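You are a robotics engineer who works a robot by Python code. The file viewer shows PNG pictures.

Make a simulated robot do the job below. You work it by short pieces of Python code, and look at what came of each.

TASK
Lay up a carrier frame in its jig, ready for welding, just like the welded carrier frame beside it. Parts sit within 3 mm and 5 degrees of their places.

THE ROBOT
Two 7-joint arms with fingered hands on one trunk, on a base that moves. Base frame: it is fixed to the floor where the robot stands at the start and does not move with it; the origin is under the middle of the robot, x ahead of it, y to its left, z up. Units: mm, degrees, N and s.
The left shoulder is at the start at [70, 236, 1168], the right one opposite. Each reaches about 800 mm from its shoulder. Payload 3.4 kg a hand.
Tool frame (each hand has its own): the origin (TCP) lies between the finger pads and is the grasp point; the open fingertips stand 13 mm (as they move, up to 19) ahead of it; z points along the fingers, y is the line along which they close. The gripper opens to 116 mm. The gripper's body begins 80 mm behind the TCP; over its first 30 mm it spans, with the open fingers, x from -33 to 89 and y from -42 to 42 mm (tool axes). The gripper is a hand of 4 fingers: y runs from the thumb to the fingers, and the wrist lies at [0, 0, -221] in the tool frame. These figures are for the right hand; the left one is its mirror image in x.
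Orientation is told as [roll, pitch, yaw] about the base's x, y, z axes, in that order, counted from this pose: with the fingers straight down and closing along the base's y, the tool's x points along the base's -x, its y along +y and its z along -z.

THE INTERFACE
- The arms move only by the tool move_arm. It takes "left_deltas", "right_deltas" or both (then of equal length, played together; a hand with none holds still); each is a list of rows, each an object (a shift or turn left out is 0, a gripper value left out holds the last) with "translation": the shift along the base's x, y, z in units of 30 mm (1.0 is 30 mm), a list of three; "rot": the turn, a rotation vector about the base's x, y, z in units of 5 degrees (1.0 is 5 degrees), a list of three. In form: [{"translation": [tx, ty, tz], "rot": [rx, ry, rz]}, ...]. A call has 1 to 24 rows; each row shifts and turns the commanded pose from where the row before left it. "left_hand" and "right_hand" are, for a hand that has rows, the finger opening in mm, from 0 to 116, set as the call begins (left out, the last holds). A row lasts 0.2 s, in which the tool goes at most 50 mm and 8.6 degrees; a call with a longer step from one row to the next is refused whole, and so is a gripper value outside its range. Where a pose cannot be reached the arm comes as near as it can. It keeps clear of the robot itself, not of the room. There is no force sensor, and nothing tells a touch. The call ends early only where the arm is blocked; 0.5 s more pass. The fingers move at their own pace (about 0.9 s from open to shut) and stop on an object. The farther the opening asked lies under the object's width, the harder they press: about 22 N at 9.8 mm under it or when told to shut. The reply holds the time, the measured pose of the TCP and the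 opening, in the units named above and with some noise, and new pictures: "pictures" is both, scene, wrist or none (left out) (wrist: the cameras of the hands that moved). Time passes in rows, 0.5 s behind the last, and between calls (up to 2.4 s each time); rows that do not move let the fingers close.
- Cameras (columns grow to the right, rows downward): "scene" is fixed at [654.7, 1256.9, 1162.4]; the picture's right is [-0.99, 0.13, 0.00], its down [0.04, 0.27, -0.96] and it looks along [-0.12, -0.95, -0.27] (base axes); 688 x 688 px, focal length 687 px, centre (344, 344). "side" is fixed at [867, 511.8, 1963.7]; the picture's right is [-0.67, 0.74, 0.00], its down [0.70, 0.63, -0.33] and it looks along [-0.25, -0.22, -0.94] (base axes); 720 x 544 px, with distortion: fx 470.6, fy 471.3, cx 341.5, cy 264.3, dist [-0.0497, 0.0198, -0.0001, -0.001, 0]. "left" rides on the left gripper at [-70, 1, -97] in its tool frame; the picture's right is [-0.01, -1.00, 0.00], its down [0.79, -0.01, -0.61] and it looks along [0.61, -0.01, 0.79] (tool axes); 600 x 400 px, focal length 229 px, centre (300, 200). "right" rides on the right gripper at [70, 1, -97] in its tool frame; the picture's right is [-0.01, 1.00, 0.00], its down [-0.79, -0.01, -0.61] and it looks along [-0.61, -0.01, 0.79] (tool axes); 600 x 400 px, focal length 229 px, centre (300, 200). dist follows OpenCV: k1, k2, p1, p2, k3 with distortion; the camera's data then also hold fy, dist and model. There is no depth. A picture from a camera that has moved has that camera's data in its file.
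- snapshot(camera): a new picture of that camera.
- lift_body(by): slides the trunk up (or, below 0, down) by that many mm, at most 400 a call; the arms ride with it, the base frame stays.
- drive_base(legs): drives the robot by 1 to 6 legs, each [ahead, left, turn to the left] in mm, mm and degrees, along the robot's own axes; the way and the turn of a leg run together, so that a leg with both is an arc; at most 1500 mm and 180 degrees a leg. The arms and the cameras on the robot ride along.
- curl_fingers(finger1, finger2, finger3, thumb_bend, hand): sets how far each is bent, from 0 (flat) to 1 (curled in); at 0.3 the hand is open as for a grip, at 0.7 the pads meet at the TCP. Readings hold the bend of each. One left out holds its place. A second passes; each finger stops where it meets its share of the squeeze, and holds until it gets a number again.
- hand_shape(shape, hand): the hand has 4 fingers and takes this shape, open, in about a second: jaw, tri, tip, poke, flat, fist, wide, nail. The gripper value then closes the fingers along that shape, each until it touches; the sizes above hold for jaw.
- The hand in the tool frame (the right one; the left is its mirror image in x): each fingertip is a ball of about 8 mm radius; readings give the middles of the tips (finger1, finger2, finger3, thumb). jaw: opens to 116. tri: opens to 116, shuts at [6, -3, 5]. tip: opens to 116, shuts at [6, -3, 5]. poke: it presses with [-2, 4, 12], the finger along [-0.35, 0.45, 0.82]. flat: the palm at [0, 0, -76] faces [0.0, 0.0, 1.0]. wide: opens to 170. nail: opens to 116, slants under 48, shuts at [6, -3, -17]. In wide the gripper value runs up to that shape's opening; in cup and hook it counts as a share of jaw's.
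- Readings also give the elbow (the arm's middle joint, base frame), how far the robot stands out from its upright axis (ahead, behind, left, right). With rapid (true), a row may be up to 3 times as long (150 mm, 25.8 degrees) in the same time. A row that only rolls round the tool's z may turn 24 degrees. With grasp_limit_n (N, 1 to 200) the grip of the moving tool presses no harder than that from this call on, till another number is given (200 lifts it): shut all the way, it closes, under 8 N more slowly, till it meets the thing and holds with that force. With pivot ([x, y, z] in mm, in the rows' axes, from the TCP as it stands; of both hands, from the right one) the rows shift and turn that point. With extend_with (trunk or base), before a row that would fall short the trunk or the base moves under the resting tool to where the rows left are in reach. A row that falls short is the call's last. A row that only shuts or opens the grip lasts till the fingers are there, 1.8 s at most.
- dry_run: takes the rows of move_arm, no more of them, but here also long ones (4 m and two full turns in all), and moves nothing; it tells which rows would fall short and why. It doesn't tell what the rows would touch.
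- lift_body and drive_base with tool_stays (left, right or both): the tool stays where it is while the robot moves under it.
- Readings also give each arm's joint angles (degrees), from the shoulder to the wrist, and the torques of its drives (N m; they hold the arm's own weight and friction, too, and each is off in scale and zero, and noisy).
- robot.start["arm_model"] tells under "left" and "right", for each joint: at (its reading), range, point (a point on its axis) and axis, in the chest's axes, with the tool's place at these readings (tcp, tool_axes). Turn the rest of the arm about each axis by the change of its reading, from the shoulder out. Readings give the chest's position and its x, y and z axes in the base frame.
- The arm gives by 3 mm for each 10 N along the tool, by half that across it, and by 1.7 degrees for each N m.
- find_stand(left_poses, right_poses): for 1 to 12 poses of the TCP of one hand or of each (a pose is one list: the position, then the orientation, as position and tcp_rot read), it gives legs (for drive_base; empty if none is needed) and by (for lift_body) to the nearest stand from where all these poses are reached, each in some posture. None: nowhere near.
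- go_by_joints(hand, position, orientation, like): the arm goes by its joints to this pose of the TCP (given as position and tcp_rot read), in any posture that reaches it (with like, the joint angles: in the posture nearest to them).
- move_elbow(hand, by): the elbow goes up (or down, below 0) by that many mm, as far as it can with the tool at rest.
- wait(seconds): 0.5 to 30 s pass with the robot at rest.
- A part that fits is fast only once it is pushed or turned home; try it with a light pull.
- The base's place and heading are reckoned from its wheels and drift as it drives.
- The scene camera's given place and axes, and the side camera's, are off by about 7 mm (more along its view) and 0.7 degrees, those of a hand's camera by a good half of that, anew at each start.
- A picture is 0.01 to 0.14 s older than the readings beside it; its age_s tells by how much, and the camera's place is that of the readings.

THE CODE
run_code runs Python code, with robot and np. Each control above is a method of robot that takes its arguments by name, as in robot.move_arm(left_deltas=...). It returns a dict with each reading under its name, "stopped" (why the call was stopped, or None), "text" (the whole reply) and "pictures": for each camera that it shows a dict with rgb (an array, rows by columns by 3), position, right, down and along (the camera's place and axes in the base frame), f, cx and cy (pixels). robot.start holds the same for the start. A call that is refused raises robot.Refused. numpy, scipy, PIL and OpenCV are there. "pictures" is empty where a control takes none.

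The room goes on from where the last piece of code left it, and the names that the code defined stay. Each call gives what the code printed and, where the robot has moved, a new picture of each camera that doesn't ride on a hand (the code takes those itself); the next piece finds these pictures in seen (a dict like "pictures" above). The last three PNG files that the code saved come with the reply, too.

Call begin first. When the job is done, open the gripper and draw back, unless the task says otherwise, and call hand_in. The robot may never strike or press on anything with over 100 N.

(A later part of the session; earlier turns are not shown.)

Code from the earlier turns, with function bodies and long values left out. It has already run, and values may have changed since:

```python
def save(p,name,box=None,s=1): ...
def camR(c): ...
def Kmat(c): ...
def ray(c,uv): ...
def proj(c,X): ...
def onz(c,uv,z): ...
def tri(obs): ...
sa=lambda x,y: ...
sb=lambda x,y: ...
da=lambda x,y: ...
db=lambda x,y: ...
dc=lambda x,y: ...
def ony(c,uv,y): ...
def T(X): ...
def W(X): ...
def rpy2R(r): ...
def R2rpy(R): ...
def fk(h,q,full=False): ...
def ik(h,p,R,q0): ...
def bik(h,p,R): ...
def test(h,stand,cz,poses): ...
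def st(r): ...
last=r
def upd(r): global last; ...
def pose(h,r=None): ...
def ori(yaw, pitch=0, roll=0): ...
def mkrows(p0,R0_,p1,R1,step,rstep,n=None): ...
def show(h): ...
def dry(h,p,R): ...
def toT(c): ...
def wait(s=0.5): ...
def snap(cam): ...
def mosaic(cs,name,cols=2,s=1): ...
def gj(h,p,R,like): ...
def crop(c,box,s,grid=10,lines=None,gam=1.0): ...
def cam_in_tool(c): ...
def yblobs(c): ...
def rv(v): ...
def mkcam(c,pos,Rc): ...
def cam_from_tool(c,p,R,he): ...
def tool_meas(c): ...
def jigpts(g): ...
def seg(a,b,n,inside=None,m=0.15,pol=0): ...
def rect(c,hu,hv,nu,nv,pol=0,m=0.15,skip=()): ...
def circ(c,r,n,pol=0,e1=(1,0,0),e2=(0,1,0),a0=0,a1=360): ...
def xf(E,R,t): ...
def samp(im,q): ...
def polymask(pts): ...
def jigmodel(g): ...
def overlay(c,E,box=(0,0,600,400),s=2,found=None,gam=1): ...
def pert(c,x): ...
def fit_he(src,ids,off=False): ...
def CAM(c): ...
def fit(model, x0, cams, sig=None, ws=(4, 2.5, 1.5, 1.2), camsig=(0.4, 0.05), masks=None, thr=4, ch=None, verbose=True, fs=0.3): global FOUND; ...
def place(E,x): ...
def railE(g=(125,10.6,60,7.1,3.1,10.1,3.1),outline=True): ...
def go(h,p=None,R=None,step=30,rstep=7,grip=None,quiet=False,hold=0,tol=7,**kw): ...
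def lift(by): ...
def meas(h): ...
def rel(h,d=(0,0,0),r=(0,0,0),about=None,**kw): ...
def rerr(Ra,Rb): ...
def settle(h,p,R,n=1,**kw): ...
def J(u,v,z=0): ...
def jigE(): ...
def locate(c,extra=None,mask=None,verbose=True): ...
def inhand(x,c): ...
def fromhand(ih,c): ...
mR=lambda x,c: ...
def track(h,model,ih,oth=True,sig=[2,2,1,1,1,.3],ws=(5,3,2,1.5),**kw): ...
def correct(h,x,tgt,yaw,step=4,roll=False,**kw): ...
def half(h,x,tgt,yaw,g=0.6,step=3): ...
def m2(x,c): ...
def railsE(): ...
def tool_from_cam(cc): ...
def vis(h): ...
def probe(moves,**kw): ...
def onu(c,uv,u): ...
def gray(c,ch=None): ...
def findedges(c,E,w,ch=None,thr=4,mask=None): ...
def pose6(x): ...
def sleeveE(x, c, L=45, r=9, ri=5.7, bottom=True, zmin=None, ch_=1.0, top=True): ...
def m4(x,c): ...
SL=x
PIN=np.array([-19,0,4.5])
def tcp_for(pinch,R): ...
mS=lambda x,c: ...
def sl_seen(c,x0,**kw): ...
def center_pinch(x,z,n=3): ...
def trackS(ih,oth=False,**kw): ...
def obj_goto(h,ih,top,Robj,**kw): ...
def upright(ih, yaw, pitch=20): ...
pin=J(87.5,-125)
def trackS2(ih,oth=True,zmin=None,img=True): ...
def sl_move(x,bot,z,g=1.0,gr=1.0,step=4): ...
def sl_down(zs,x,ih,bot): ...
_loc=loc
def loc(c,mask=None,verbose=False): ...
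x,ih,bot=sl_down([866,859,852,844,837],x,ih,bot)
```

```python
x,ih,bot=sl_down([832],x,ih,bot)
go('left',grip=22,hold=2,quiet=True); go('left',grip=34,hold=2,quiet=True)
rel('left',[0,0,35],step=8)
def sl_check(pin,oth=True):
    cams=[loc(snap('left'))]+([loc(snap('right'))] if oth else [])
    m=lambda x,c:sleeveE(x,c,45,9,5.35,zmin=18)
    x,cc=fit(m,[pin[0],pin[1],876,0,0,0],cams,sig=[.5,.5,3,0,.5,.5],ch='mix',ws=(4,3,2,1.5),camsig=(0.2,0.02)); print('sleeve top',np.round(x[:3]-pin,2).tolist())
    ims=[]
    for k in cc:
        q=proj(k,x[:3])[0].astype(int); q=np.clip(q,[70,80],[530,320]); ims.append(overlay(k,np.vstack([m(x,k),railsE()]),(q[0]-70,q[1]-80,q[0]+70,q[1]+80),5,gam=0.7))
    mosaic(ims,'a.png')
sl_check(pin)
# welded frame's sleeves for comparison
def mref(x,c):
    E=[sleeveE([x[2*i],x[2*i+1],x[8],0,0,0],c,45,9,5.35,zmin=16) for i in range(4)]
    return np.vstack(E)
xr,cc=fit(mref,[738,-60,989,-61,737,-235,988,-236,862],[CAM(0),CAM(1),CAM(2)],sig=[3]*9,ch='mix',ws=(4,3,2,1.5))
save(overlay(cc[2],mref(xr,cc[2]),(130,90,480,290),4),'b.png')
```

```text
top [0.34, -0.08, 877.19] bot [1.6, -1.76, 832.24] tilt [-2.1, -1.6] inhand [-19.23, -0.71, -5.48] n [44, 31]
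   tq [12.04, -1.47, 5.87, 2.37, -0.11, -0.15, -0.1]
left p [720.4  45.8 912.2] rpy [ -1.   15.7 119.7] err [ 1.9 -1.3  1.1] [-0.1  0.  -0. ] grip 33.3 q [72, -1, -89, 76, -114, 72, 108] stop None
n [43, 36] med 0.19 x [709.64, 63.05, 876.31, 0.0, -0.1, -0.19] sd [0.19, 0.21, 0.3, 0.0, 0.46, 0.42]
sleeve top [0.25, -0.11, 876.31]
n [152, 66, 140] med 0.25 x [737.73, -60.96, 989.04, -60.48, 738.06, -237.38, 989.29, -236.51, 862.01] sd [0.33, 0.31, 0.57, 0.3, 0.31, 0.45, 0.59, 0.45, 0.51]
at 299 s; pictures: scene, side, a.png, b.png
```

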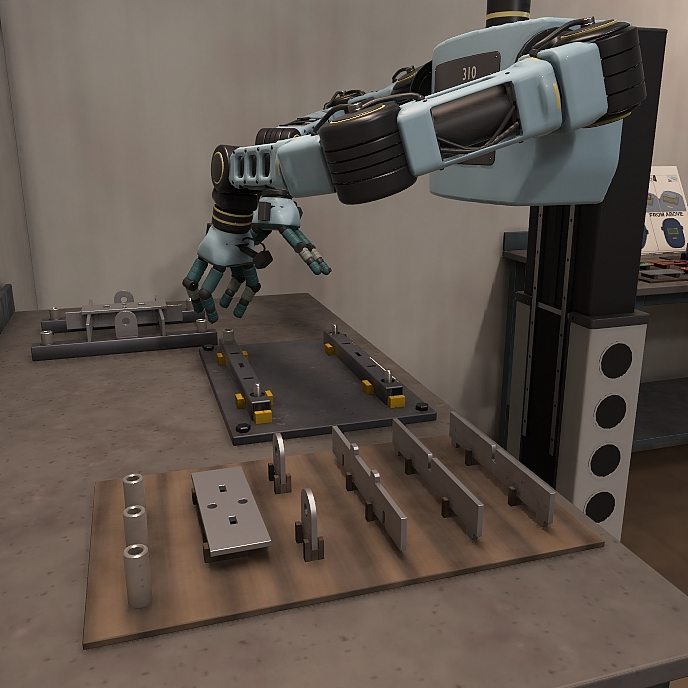

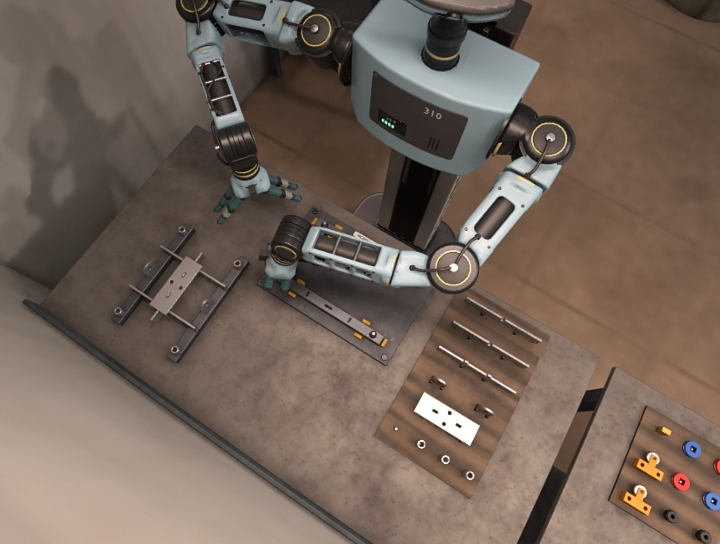

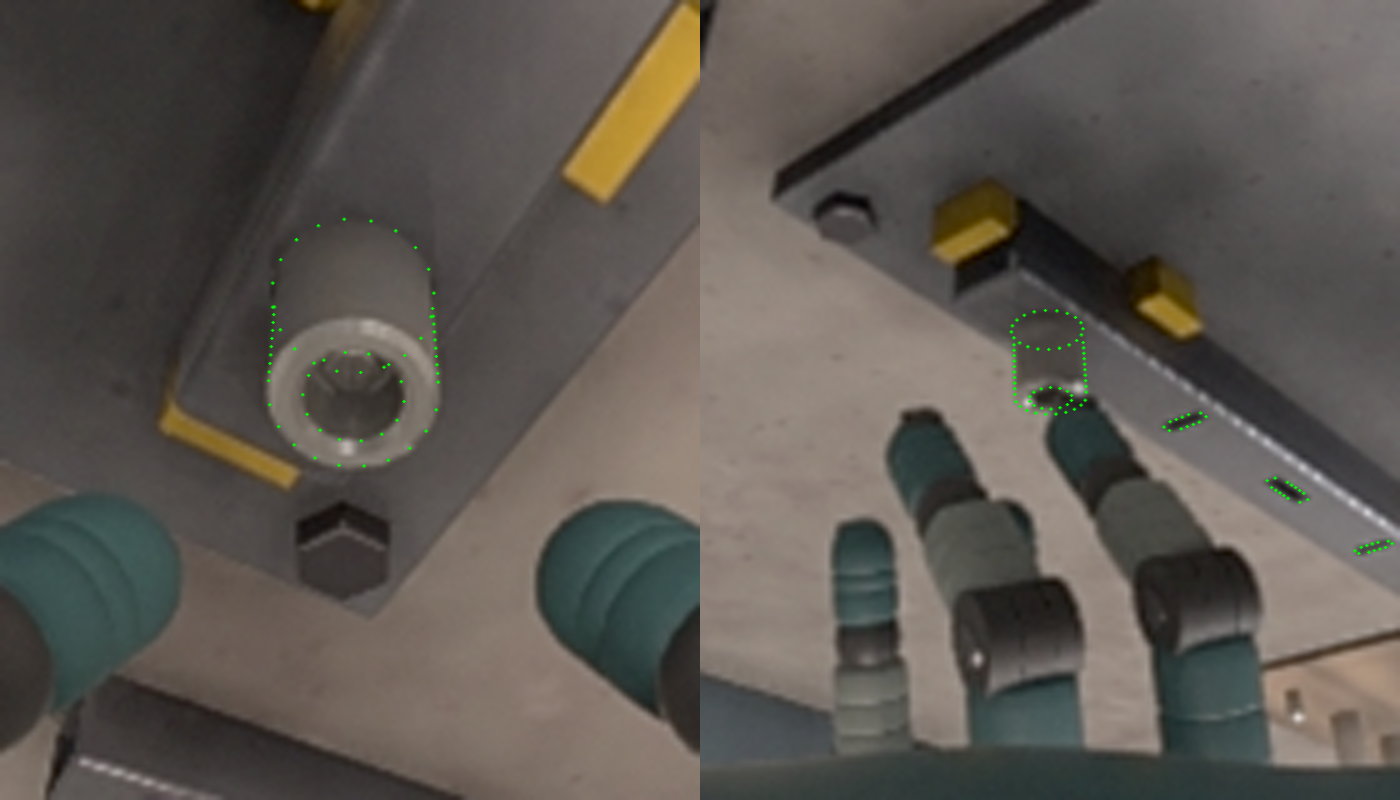

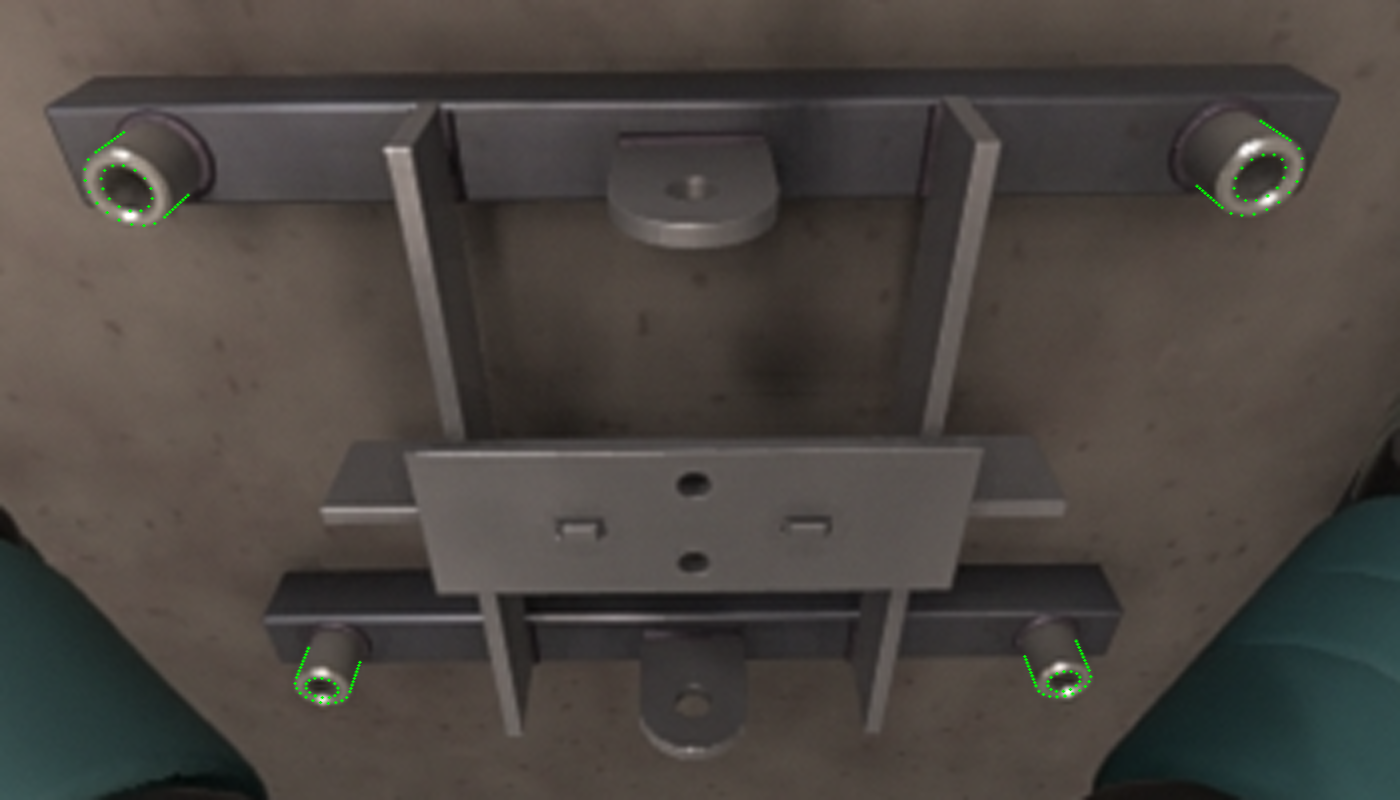

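```python
def pick_sleeve(i,yaw=180):
    Rs=ori(yaw,20); s0=[SL[2*i],SL[2*i+1]]
    go('left',tcp_for([*s0,925],Rs),Rs,grip=34,quiet=True)
    go('left',tcp_for([*s0,880],Rs),Rs,step=12,quiet=True)
    x,cc=sl_seen(snap('left'),[*s0,869.6,0,0,0]); 
    c=snap('left'); p,R=tool_meas(c); d=np.r_[x[:2],862.5]-(p+R@PIN); rel('left',d,step=6,quiet=True)
    for k in range(3):
        c=snap('left'); x,cc=sl_seen(c,x); p,R=tool_meas(c); d=np.r_[x[:2],862.5]-(p+R@PIN); print('pinch err',np.round(-d,2).tolist())
        if np.abs(d[:2]).max()<0.9 and abs(d[2])<1.3: break
        rel('left',d*0.7,step=8,quiet=True)
    go('left',grip=24,hold=4,quiet=True)
    go('left',grip=8,hold=5,quiet=True,grasp_limit_n=16); print(last['left_grip_width'],last['left_fingertips'])
    c=snap('left'); x,cc=fit(mS,x,[CAM(c)],sig=[2,2,.3,0,3,3],ch='mix',ws=(4,3,2,1.5)); ih=inhand(x,c); print(ih[0])
    rel('left',[0,0,8],step=4,quiet=True); rel('left',[0,0,25],step=8,quiet=True)
    x,ih,cc=trackS(ih); save(overlay(cc[0],mS(x,cc[0]),(200,50,400,250),3),'a.png'); return x,ih
rel('left',[0,30,45],step=15)
go('right',[640,-130,950],ori(90,-10)); go('right',[645,-120,935],ori(118,-10))
go('left',[760,350,970],ori(150,20))
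x,ih=pick_sleeve(1)
```

```text
left p [719.2  74.6 954.7] rpy [ -1.   15.7 119.7] err [ 0.6 -2.5 -1.4] [-0.1  0.  -0. ] grip 33.4 q [76, 6, -86, 86, -111, 77, 109] stop None
right p [ 641.4 -129.9  948.9] rpy [  0.  -10.4  90. ] err [ 1.4  0.1 -1.1] [ 0.4 -0.   0. ] grip 170.1 q [63, 84, -74, 120, 90, -76, -146] stop None
right p [ 647.  -122.   933.7] rpy [  0.  -10.4 117.8] err [ 2.  -2.  -1.3] [ 0.4  0.2 -0.2] grip 170.1 q [62, 78, -74, 115, 90, -80, -172] stop None
left p [760.9 349.6 968.4] rpy [ -0.1  19.9 150.1] err [ 0.9 -0.4 -1.6] [0.1 0.  0.1] grip 33.4 q [71, 55, -79, 112, -111, 72, 118] stop None
pinch err [-0.03, -0.07, -0.16]
9.6 [[-19.0, 16.7, 5.2], [18.8, 8.3, 3.1], [19.0, -8.9, 3.4], [-18.8, -14.2, 4.6]]
n [47] med 0.16 x [865.32, 525.51, 869.55, 0.0, 0.99, -0.73] sd [0.57, 0.41, 0.27, 0.0, 0.22, 0.41]
[-17.7   0.6  -2.5]
n [46] med 0.16 x [864.56, 525.47, 902.15, 0.12, 0.82, -1.56] sd [0.49, 0.36, 0.45, 0.0, 0.23, 0.4]
 inhand [-17.85, 0.65, -2.35] [[-19.0, 16.7, 5.2], [18.8, 8.3, 3.1], [19.0, -8.9, 3.4], [-18.8, -14.2, 4.6]]
at 317 s; pictures: scene, side, a.png
```

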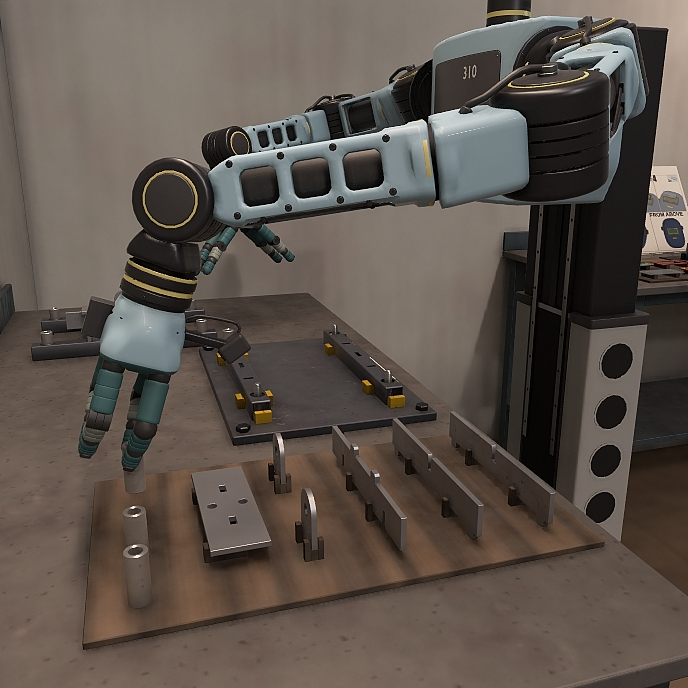

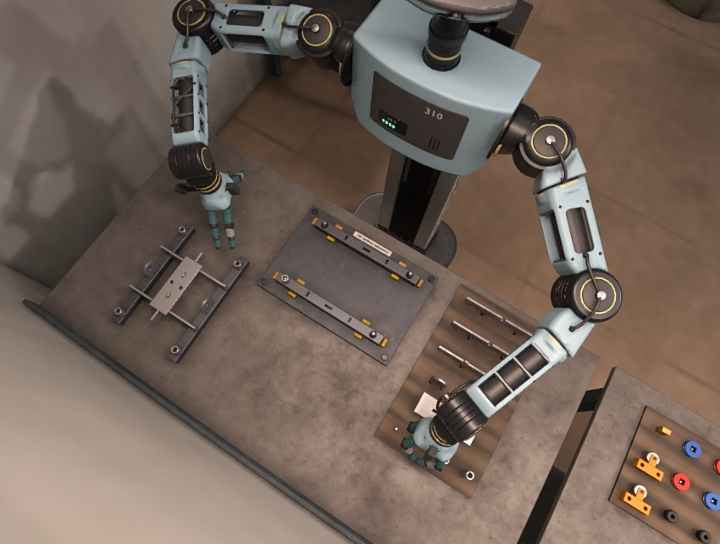

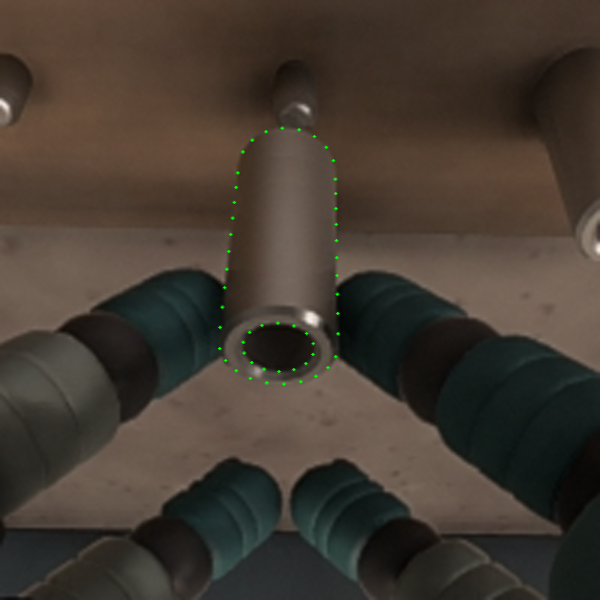

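```python
def over_pin(ih,pin_,yaw,via):
    global pin; pin=pin_
    rel('left',[0,0,50],step=15,quiet=True)
    for p,y in via:
        R=upright(ih,y); go('left',np.array(p)-R@ih[0],R,step=25)
    R=upright(ih,yaw); go('left',pin+[0,0,935]-R@ih[0],R,step=20); wait(0.5)
    x,ih,bot=trackS2(ih)
    sl_move(x,bot,879); x,ih,bot=trackS2(ih)
    sl_move(x,bot,875,g=0.8,gr=0.7); x,ih,bot=trackS2(ih)
    return x,ih,bot
x,ih,bot=over_pin(ih,J(-87.5,-125),80,[([740,330,955],140),([620,150,950],90)])
```

```text
left p [753.5 317.3 958.1] rpy [  1.2  18.9 140.4] err [-0.5 -1.9 -0.4] [-0.2 -0.1  0. ] grip 9.1 q [70, 50, -79, 110, -108, 72, 110] stop None
left p [620.1 130.2 951.8] rpy [ 1.5 18.5 90.4] err [-0.6 -2.2 -1.7] [ 0.2  0.4 -0.1] grip 9.1 q [72, 24, -85, 112, -104, 75, 87] stop None
left p [532.6  46.5 939.7] rpy [ 1.5 18.9 80.5] err [ 0.5 -1.   1.2] [-0.1  0.5  0. ] grip 9.7 q [70, 6, -90, 109, -109, 75, 93] stop None
top [1.98, 0.2, 935.87] bot [0.66, -1.28, 890.91] tilt [-1.9, 1.7] inhand [-19.3, 0.44, -3.25] n [45, 29]
top [-0.25, 0.11, 923.94] bot [-0.33, -0.22, 878.94] tilt [-0.4, 0.1] inhand [-19.57, 0.44, -3.53] n [48, 32]
top [-0.17, -0.15, 919.84] bot [-0.21, -0.27, 874.84] tilt [-0.2, 0.1] inhand [-19.75, 0.48, -3.92] n [45, 37]
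at 328 s; pictures: scene, side, a.png
```

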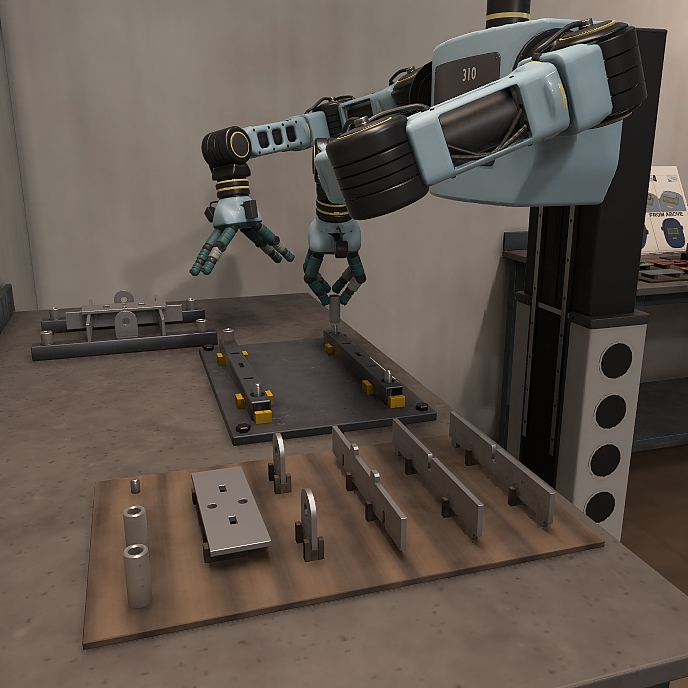

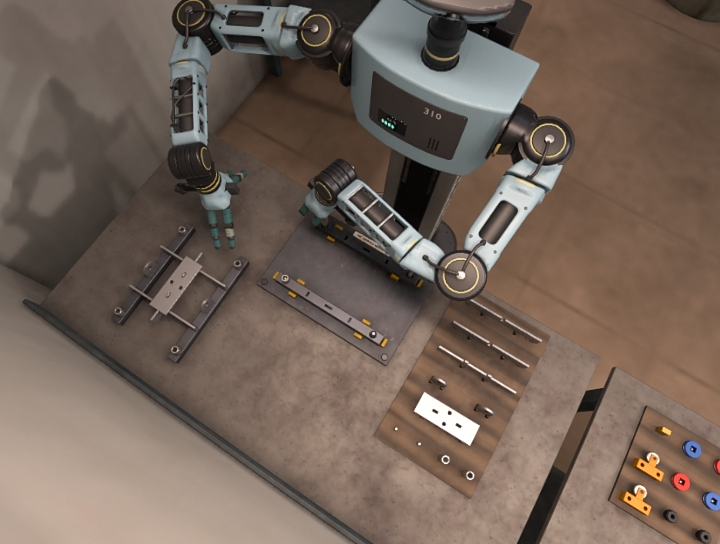

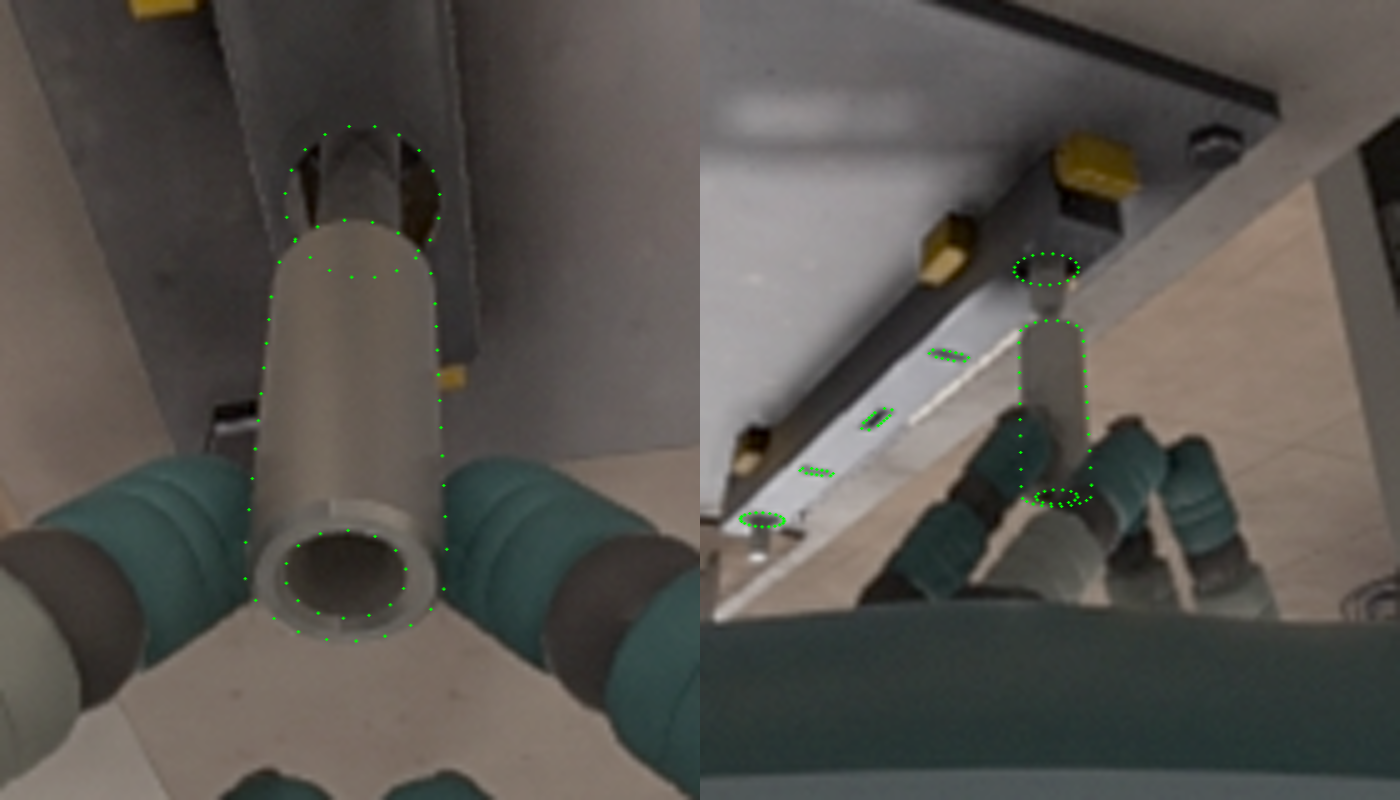

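```python
def sl_finish(x,ih,bot):
    x,ih,bot=sl_down([866,859,852,844,837,832],x,ih,bot)
    if bot[2]<834.5:
        go('left',grip=22,hold=2,quiet=True); go('left',grip=34,hold=2,quiet=True)
        rel('left',[0,0,35],step=8); sl_check(pin)
    return x,ih,bot
x,ih,bot=sl_finish(x,ih,bot)
```

```text
top [-0.17, 0.22, 910.66] bot [-0.14, 0.22, 865.66] tilt [-0.0, -0.0] inhand [-19.55, 0.49, -3.46] n [48, 35]
   tq [9.5, -1.2, 6.33, 2.6, -0.09, -0.29, -0.07]
top [-0.41, -0.39, 903.91] bot [-0.31, -0.26, 858.91] tilt [0.2, -0.1] inhand [-19.38, 0.42, -2.93] n [49, 39]
   tq [9.47, -1.95, 6.5, 2.59, -0.06, -0.23, -0.07]
top [-0.99, -0.7, 897.02] bot [0.16, -0.04, 852.04] tilt [0.8, -1.5] inhand [-19.18, 0.65, -2.74] n [42, 25]
   tq [9.39, -1.52, 6.24, 2.79, -0.04, -0.28, -0.06]
top [-0.18, -1.17, 888.75] bot [0.59, 0.32, 843.78] tilt [1.9, -1.0] inhand [-19.2, 0.64, -2.8] n [41, 18]
   tq [9.4, -1.25, 6.3, 2.97, -0.07, -0.28, -0.1]
top [-0.84, 0.11, 882.78] bot [0.77, 0.51, 837.81] tilt [0.5, -2.0] inhand [-19.58, 0.66, -3.19] n [40, 12]
   tq [9.17, -1.55, 6.11, 3.58, 0.1, -0.24, -0.02]
top [-0.6, 0.3, 877.66] bot [0.54, -0.44, 832.68] tilt [-0.9, -1.5] inhand [-19.85, 0.7, -3.62] n [39, 8]
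   tq [9.11, -2.2, 6.04, 3.01, -0.01, -0.29, -0.07]
left p [532.5  45.2 914.3] rpy [ 0.1 16.1 80. ] err [ 2.3 -2.   0.5] [ 0.2  0.4 -0. ] grip 34.4 q [69, 4, -94, 107, -113, 75, 94] stop None
n [42, 42] med 0.15 x [534.77, 64.78, 876.21, 0.0, -0.12, -0.01] sd [0.18, 0.23, 0.28, 0.0, 0.47, 0.4]
sleeve top [0.37, -0.25, 876.21]
at 338 s; pictures: scene, side, a.png
```

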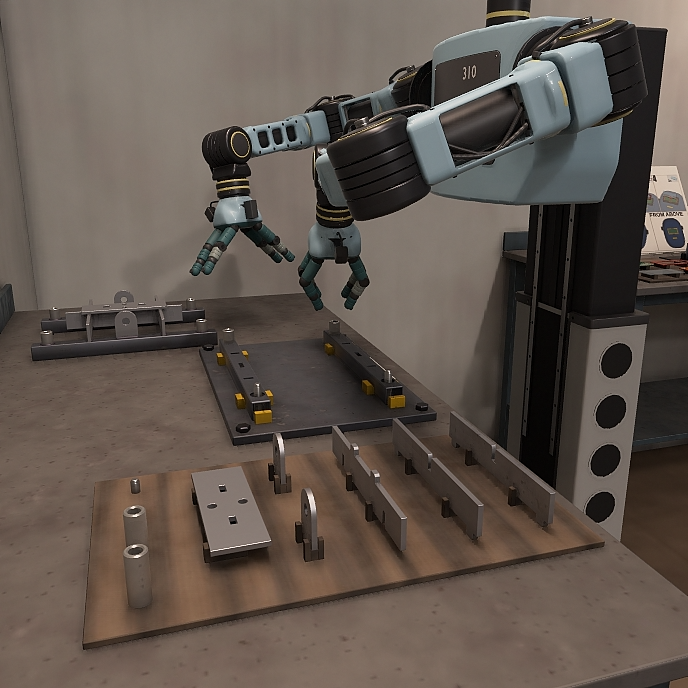

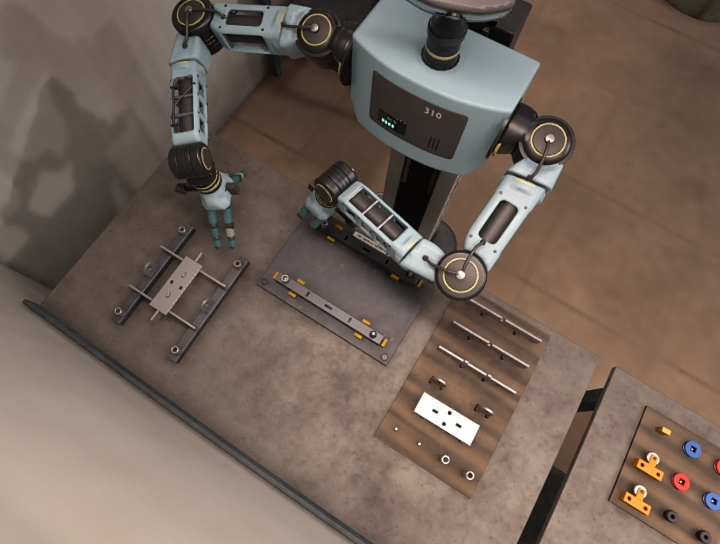

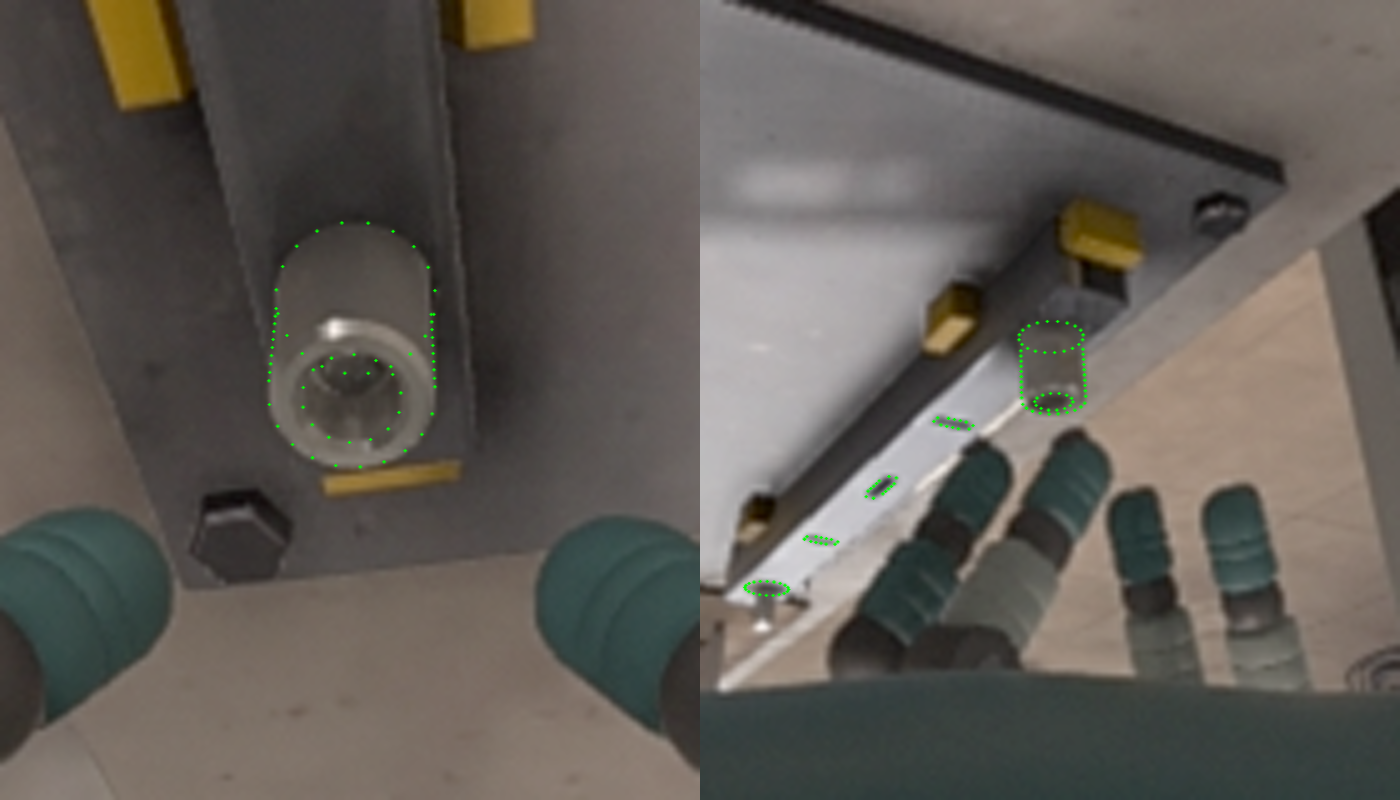

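```python
rel('left',[40,30,45],step=15,quiet=True)
go('left',[760,350,970],ori(150,20))
x,ih=pick_sleeve(2)
go('right',[690,-40,960],ori(85,-10)); go('right',[690,160,935],ori(80,-10))
x,ih,bot=over_pin(ih,J(87.5,125),165,[([780,420,960],175)])
```

```text
left p [763.  347.9 969.2] rpy [ -0.   19.8 149.9] err [ 3.  -2.1 -0.8] [ 0.1  0.2 -0.1] grip 34.4 q [71, 54, -78, 112, -111, 73, 118] stop None
pinch err [-0.7, 0.12, -0.39]
11.2 [[-17.9, 15.3, 5.5], [18.6, 6.0, 1.9], [18.8, -6.4, 1.7], [-17.6, -14.3, 4.7]]
n [43] med 0.15 x [865.51, 586.64, 869.42, 0.0, 0.51, -1.0] sd [0.58, 0.41, 0.27, 0.0, 0.25, 0.43]
[-16.2  -0.1  -2.7]
n [50] med 0.16 x [867.25, 585.94, 904.38, 0.0, 0.17, -0.92] sd [0.5, 0.36, 0.45, 0.0, 0.22, 0.43]
 inhand [-16.15, -0.22, -2.29] [[-17.9, 15.3, 5.5], [18.6, 6.0, 1.9], [18.8, -6.4, 1.7], [-17.9, -13.5, 4.9]]
right p [691.9 -39.5 959.8] rpy [  0.1 -10.3  85. ] err [ 1.9  0.5 -0.2] [0.3 0.1 0. ] grip 170.1 q [68, 64, -74, 114, 86, -82, -127] stop None
right p [692.2 159.3 934.6] rpy [ -0.2 -10.3  80.1] err [ 2.2 -0.7 -0.4] [ 0.3 -0.2  0.1] grip 170.1 q [68, 29, -79, 104, 72, -84, -98] stop None
left p [797.  415.4 964.2] rpy [  0.5  19.2 175.4] err [ 1.  -3.   1.1] [-0.1 -0.2  0.2] grip 11.5 q [72, 57, -79, 106, -114, 75, 136] stop None
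left p [728.8 306.6 935.4] rpy [  0.7  18.9 165.1] err [ 1.3 -2.2 -2.7] [-0.3  0.2 -0.1] grip 11.4 q [68, 47, -82, 117, -122, 78, 146] stop None
top [1.88, -3.19, 933.6] bot [1.89, -3.18, 888.6] tilt [0.0, -0.0] inhand [-16.11, -0.28, -2.45] n [42, 35]
top [2.04, 0.92, 924.69] bot [1.94, 0.98, 879.69] tilt [0.1, 0.1] inhand [-15.99, -0.32, -2.23] n [38, 35]
top [-0.86, 0.07, 920.24] bot [-1.05, 0.17, 875.24] tilt [0.1, 0.2] inhand [-16.02, -0.28, -2.32] n [41, 33]
at 370 s; pictures: scene, side, a.png
```

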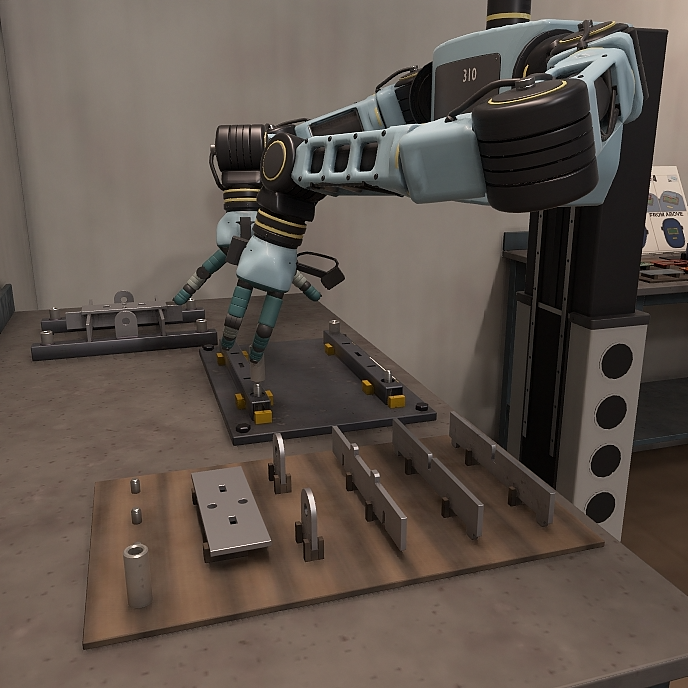

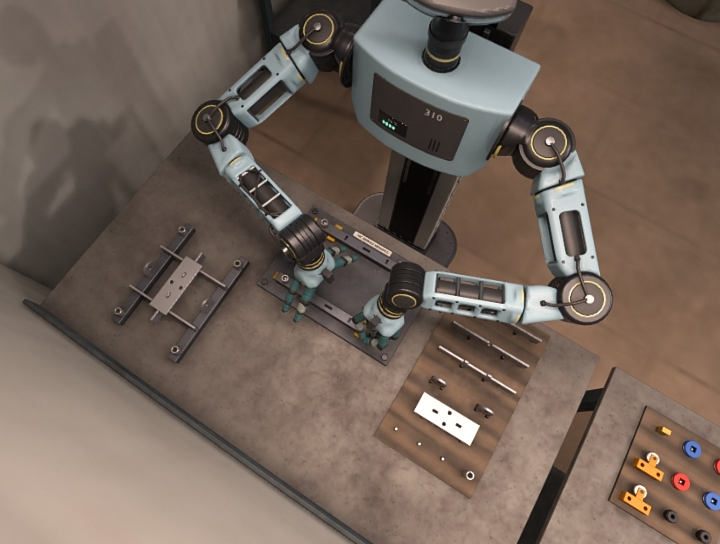

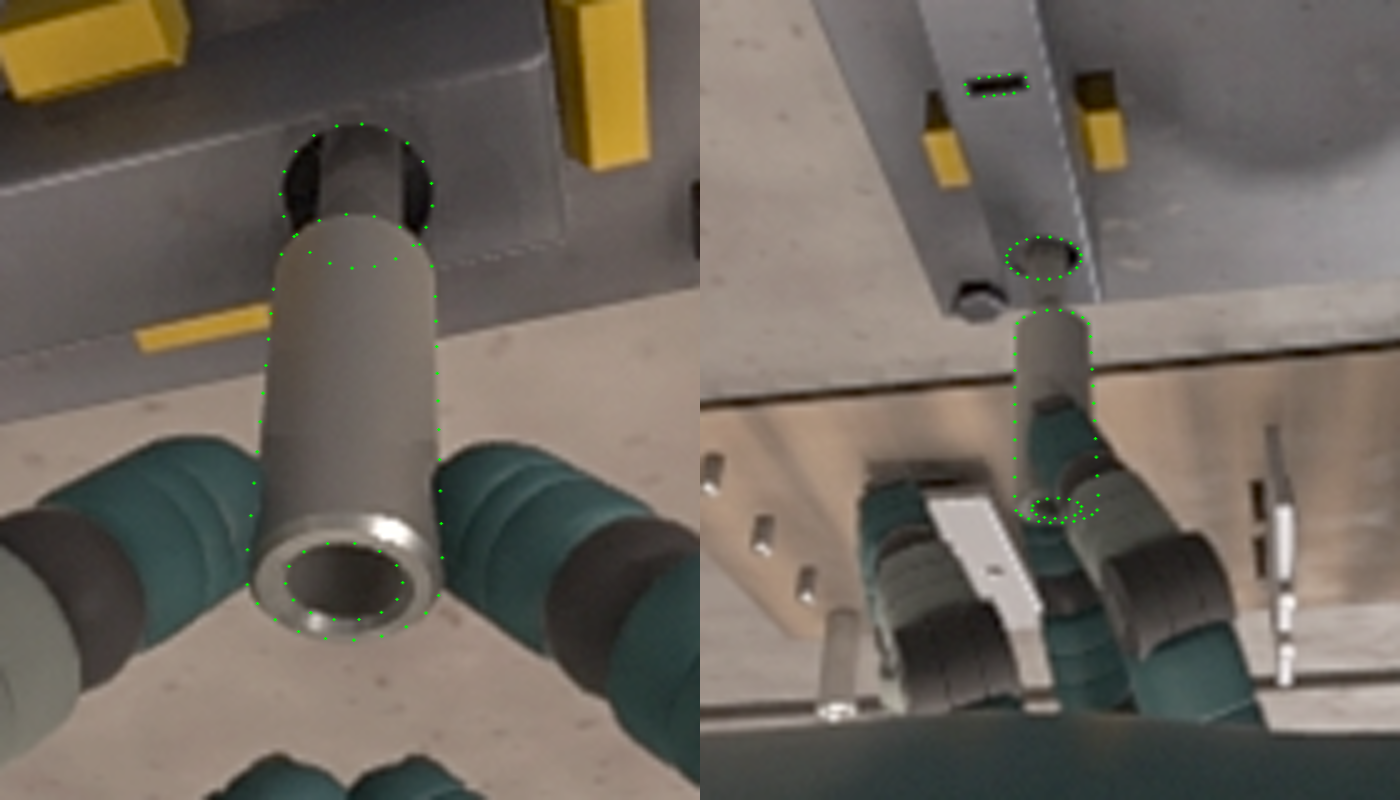

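```python
rel('left',[0.7,0,-2],quiet=True); x,ih,bot=trackS2(ih)
x,ih,bot=sl_finish(x,ih,bot)
```

```text
top [0.14, -0.56, 918.14] bot [-0.09, -0.47, 873.14] tilt [0.1, 0.3] inhand [-15.88, -0.29, -2.13] n [41, 36]
top [-0.42, -0.82, 911.3] bot [0.04, -0.48, 866.3] tilt [0.4, -0.6] inhand [-16.1, -0.18, -2.0] n [41, 35]
   tq [10.3, 0.64, 6.39, 2.48, -0.19, -0.18, -0.02]
top [-0.71, -0.75, 903.85] bot [0.03, -0.34, 858.85] tilt [0.5, -0.9] inhand [-16.23, -0.19, -2.2] n [42, 33]
   tq [10.55, 0.79, 6.41, 2.74, -0.15, -0.15, -0.07]
top [-1.18, -0.27, 897.17] bot [0.19, -0.35, 852.19] tilt [-0.1, -1.8] inhand [-16.62, -0.38, -2.53] n [33, 27]
   tq [10.52, 0.71, 6.29, 2.8, -0.13, -0.19, -0.03]
top [-1.29, -0.13, 889.77] bot [0.15, -0.46, 844.79] tilt [-0.4, -1.8] inhand [-16.78, -0.44, -2.54] n [33, 27]
   tq [10.17, 0.7, 6.13, 2.51, -0.17, -0.21, -0.06]
top [-1.2, 0.21, 882.26] bot [0.19, -0.23, 837.28] tilt [-0.6, -1.8] inhand [-16.79, -0.5, -2.75] n [34, 23]
   tq [10.2, 0.83, 6.12, 2.71, -0.19, -0.16, -0.03]
top [-1.09, 0.6, 876.56] bot [0.88, -0.07, 831.61] tilt [-0.8, -2.5] inhand [-16.71, -0.52, -2.65] n [31, 23]
   tq [10.01, 0.88, 6.08, 2.51, -0.17, -0.1, -0.04]
left p [726.3 308.4 913.6] rpy [  0.7  18.9 165.1] err [ 1.6 -2.8 -0.6] [-0.2  0.2 -0.1] grip 32.6 q [67, 48, -84, 116, -125, 75, 146] stop None
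n [37, 31] med 0.23 x [712.25, 313.09, 876.06, 0.0, -0.02, -0.16] sd [0.22, 0.2, 0.33, 0.0, 0.42, 0.47]
sleeve top [0.19, -0.05, 876.06]
at 382 s; pictures: scene, side, a.png
```

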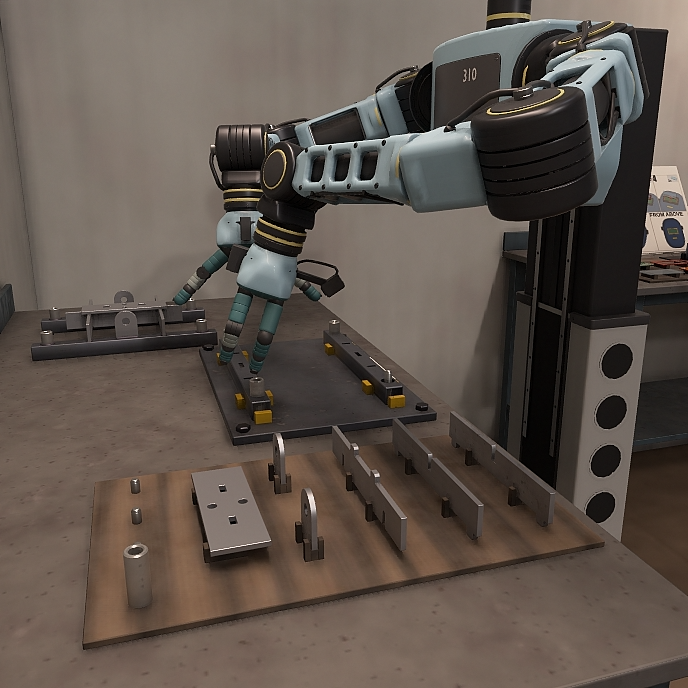

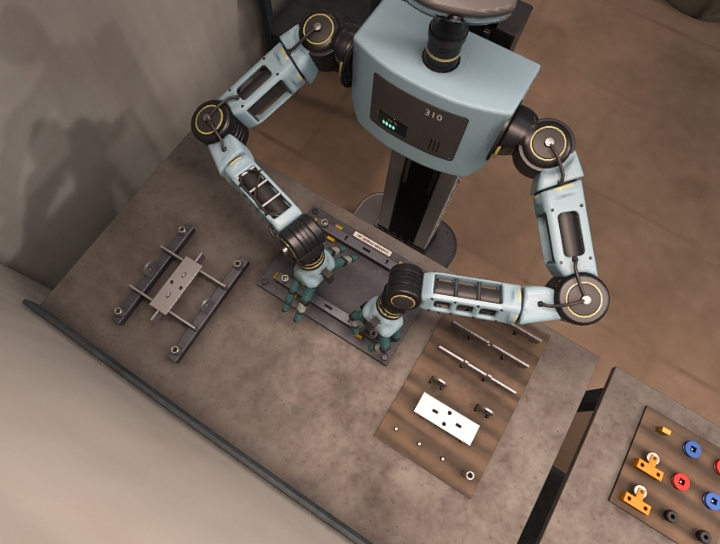

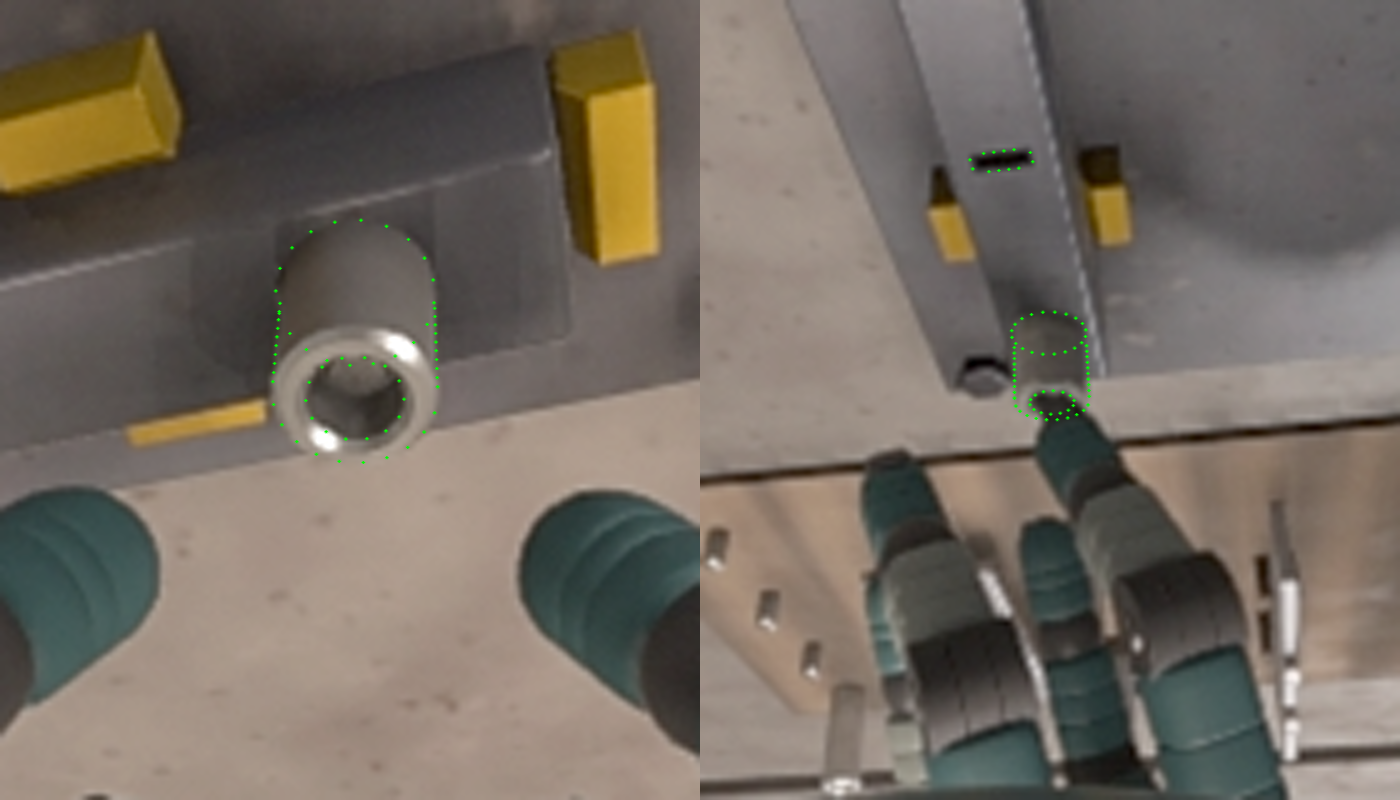

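```python
rel('left',[30,60,50],step=15,quiet=True)
go('right',[560,150,935],ori(90,-10))
x,ih=pick_sleeve(3,190)
x,ih,bot=over_pin(ih,J(-87.5,125),20,[([760,500,960],130),([640,380,950],40)])
```

```text
right p [560.6 149.9 934.5] rpy [  0.  -10.3  89.7] err [ 0.6 -0.1 -0.5] [ 0.3 -0.  -0.3] grip 170.1 q [64, 37, -84, 131, 68, -86, -88] stop None
pinch err [0.95, 1.01, 1.98]
pinch err [-0.68, 0.19, 0.35]
11.1 [[-18.7, 14.4, 4.6], [18.2, 6.1, 1.4], [18.7, -6.6, 1.3], [-19.2, -13.1, 4.0]]
n [48] med 0.12 x [868.4, 645.45, 869.59, 0.0, 1.07, -0.62] sd [0.56, 0.41, 0.27, 0.0, 0.21, 0.39]
[-16.5   0.8  -2. ]
n [48] med 0.12 x [866.63, 647.18, 902.24, -0.05, 0.42, -0.87] sd [0.47, 0.36, 0.44, 0.0, 0.22, 0.4]
 inhand [-16.6, 0.33, -2.07] [[-18.7, 14.4, 4.6], [18.8, 6.9, 2.3], [19.1, -7.0, 1.3], [-19.2, -13.6, 5.2]]
left p [774.1 485.5 962.3] rpy [  0.2  19.1 130.1] err [ 3.3 -2.2 -1.1] [-0.1 -0.1  0. ] grip 11.1 q [70, 70, -76, 100, -90, 69, 68] stop None
left p [629.6 366.4 951.4] rpy [ 0.3 19.1 40.1] err [ 1.9 -2.9 -2. ] [-0.   0.1  0. ] grip 10.6 q [68, 60, -78, 115, -84, 87, 4] stop None
left p [524.  306.2 938.2] rpy [ 0.5 19.1 20.3] err [ 2.2 -2.9 -0.2] [0.2 0.2 0.1] grip 11.0 q [65, 53, -83, 132, -91, 88, 8] stop None
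top [3.05, -1.8, 934.75] bot [1.95, -0.66, 889.78] tilt [1.4, 1.4] inhand [-16.98, -0.09, -2.76] n [44, 38]
top [-0.63, 0.22, 924.8] bot [-0.99, -0.31, 879.81] tilt [-0.7, 0.5] inhand [-17.38, -0.06, -3.49] n [46, 34]
top [0.16, -0.21, 919.12] bot [-0.06, -0.39, 874.12] tilt [-0.2, 0.3] inhand [-17.25, -0.1, -3.04] n [48, 38]
at 411 s; pictures: scene, side, a.png
```

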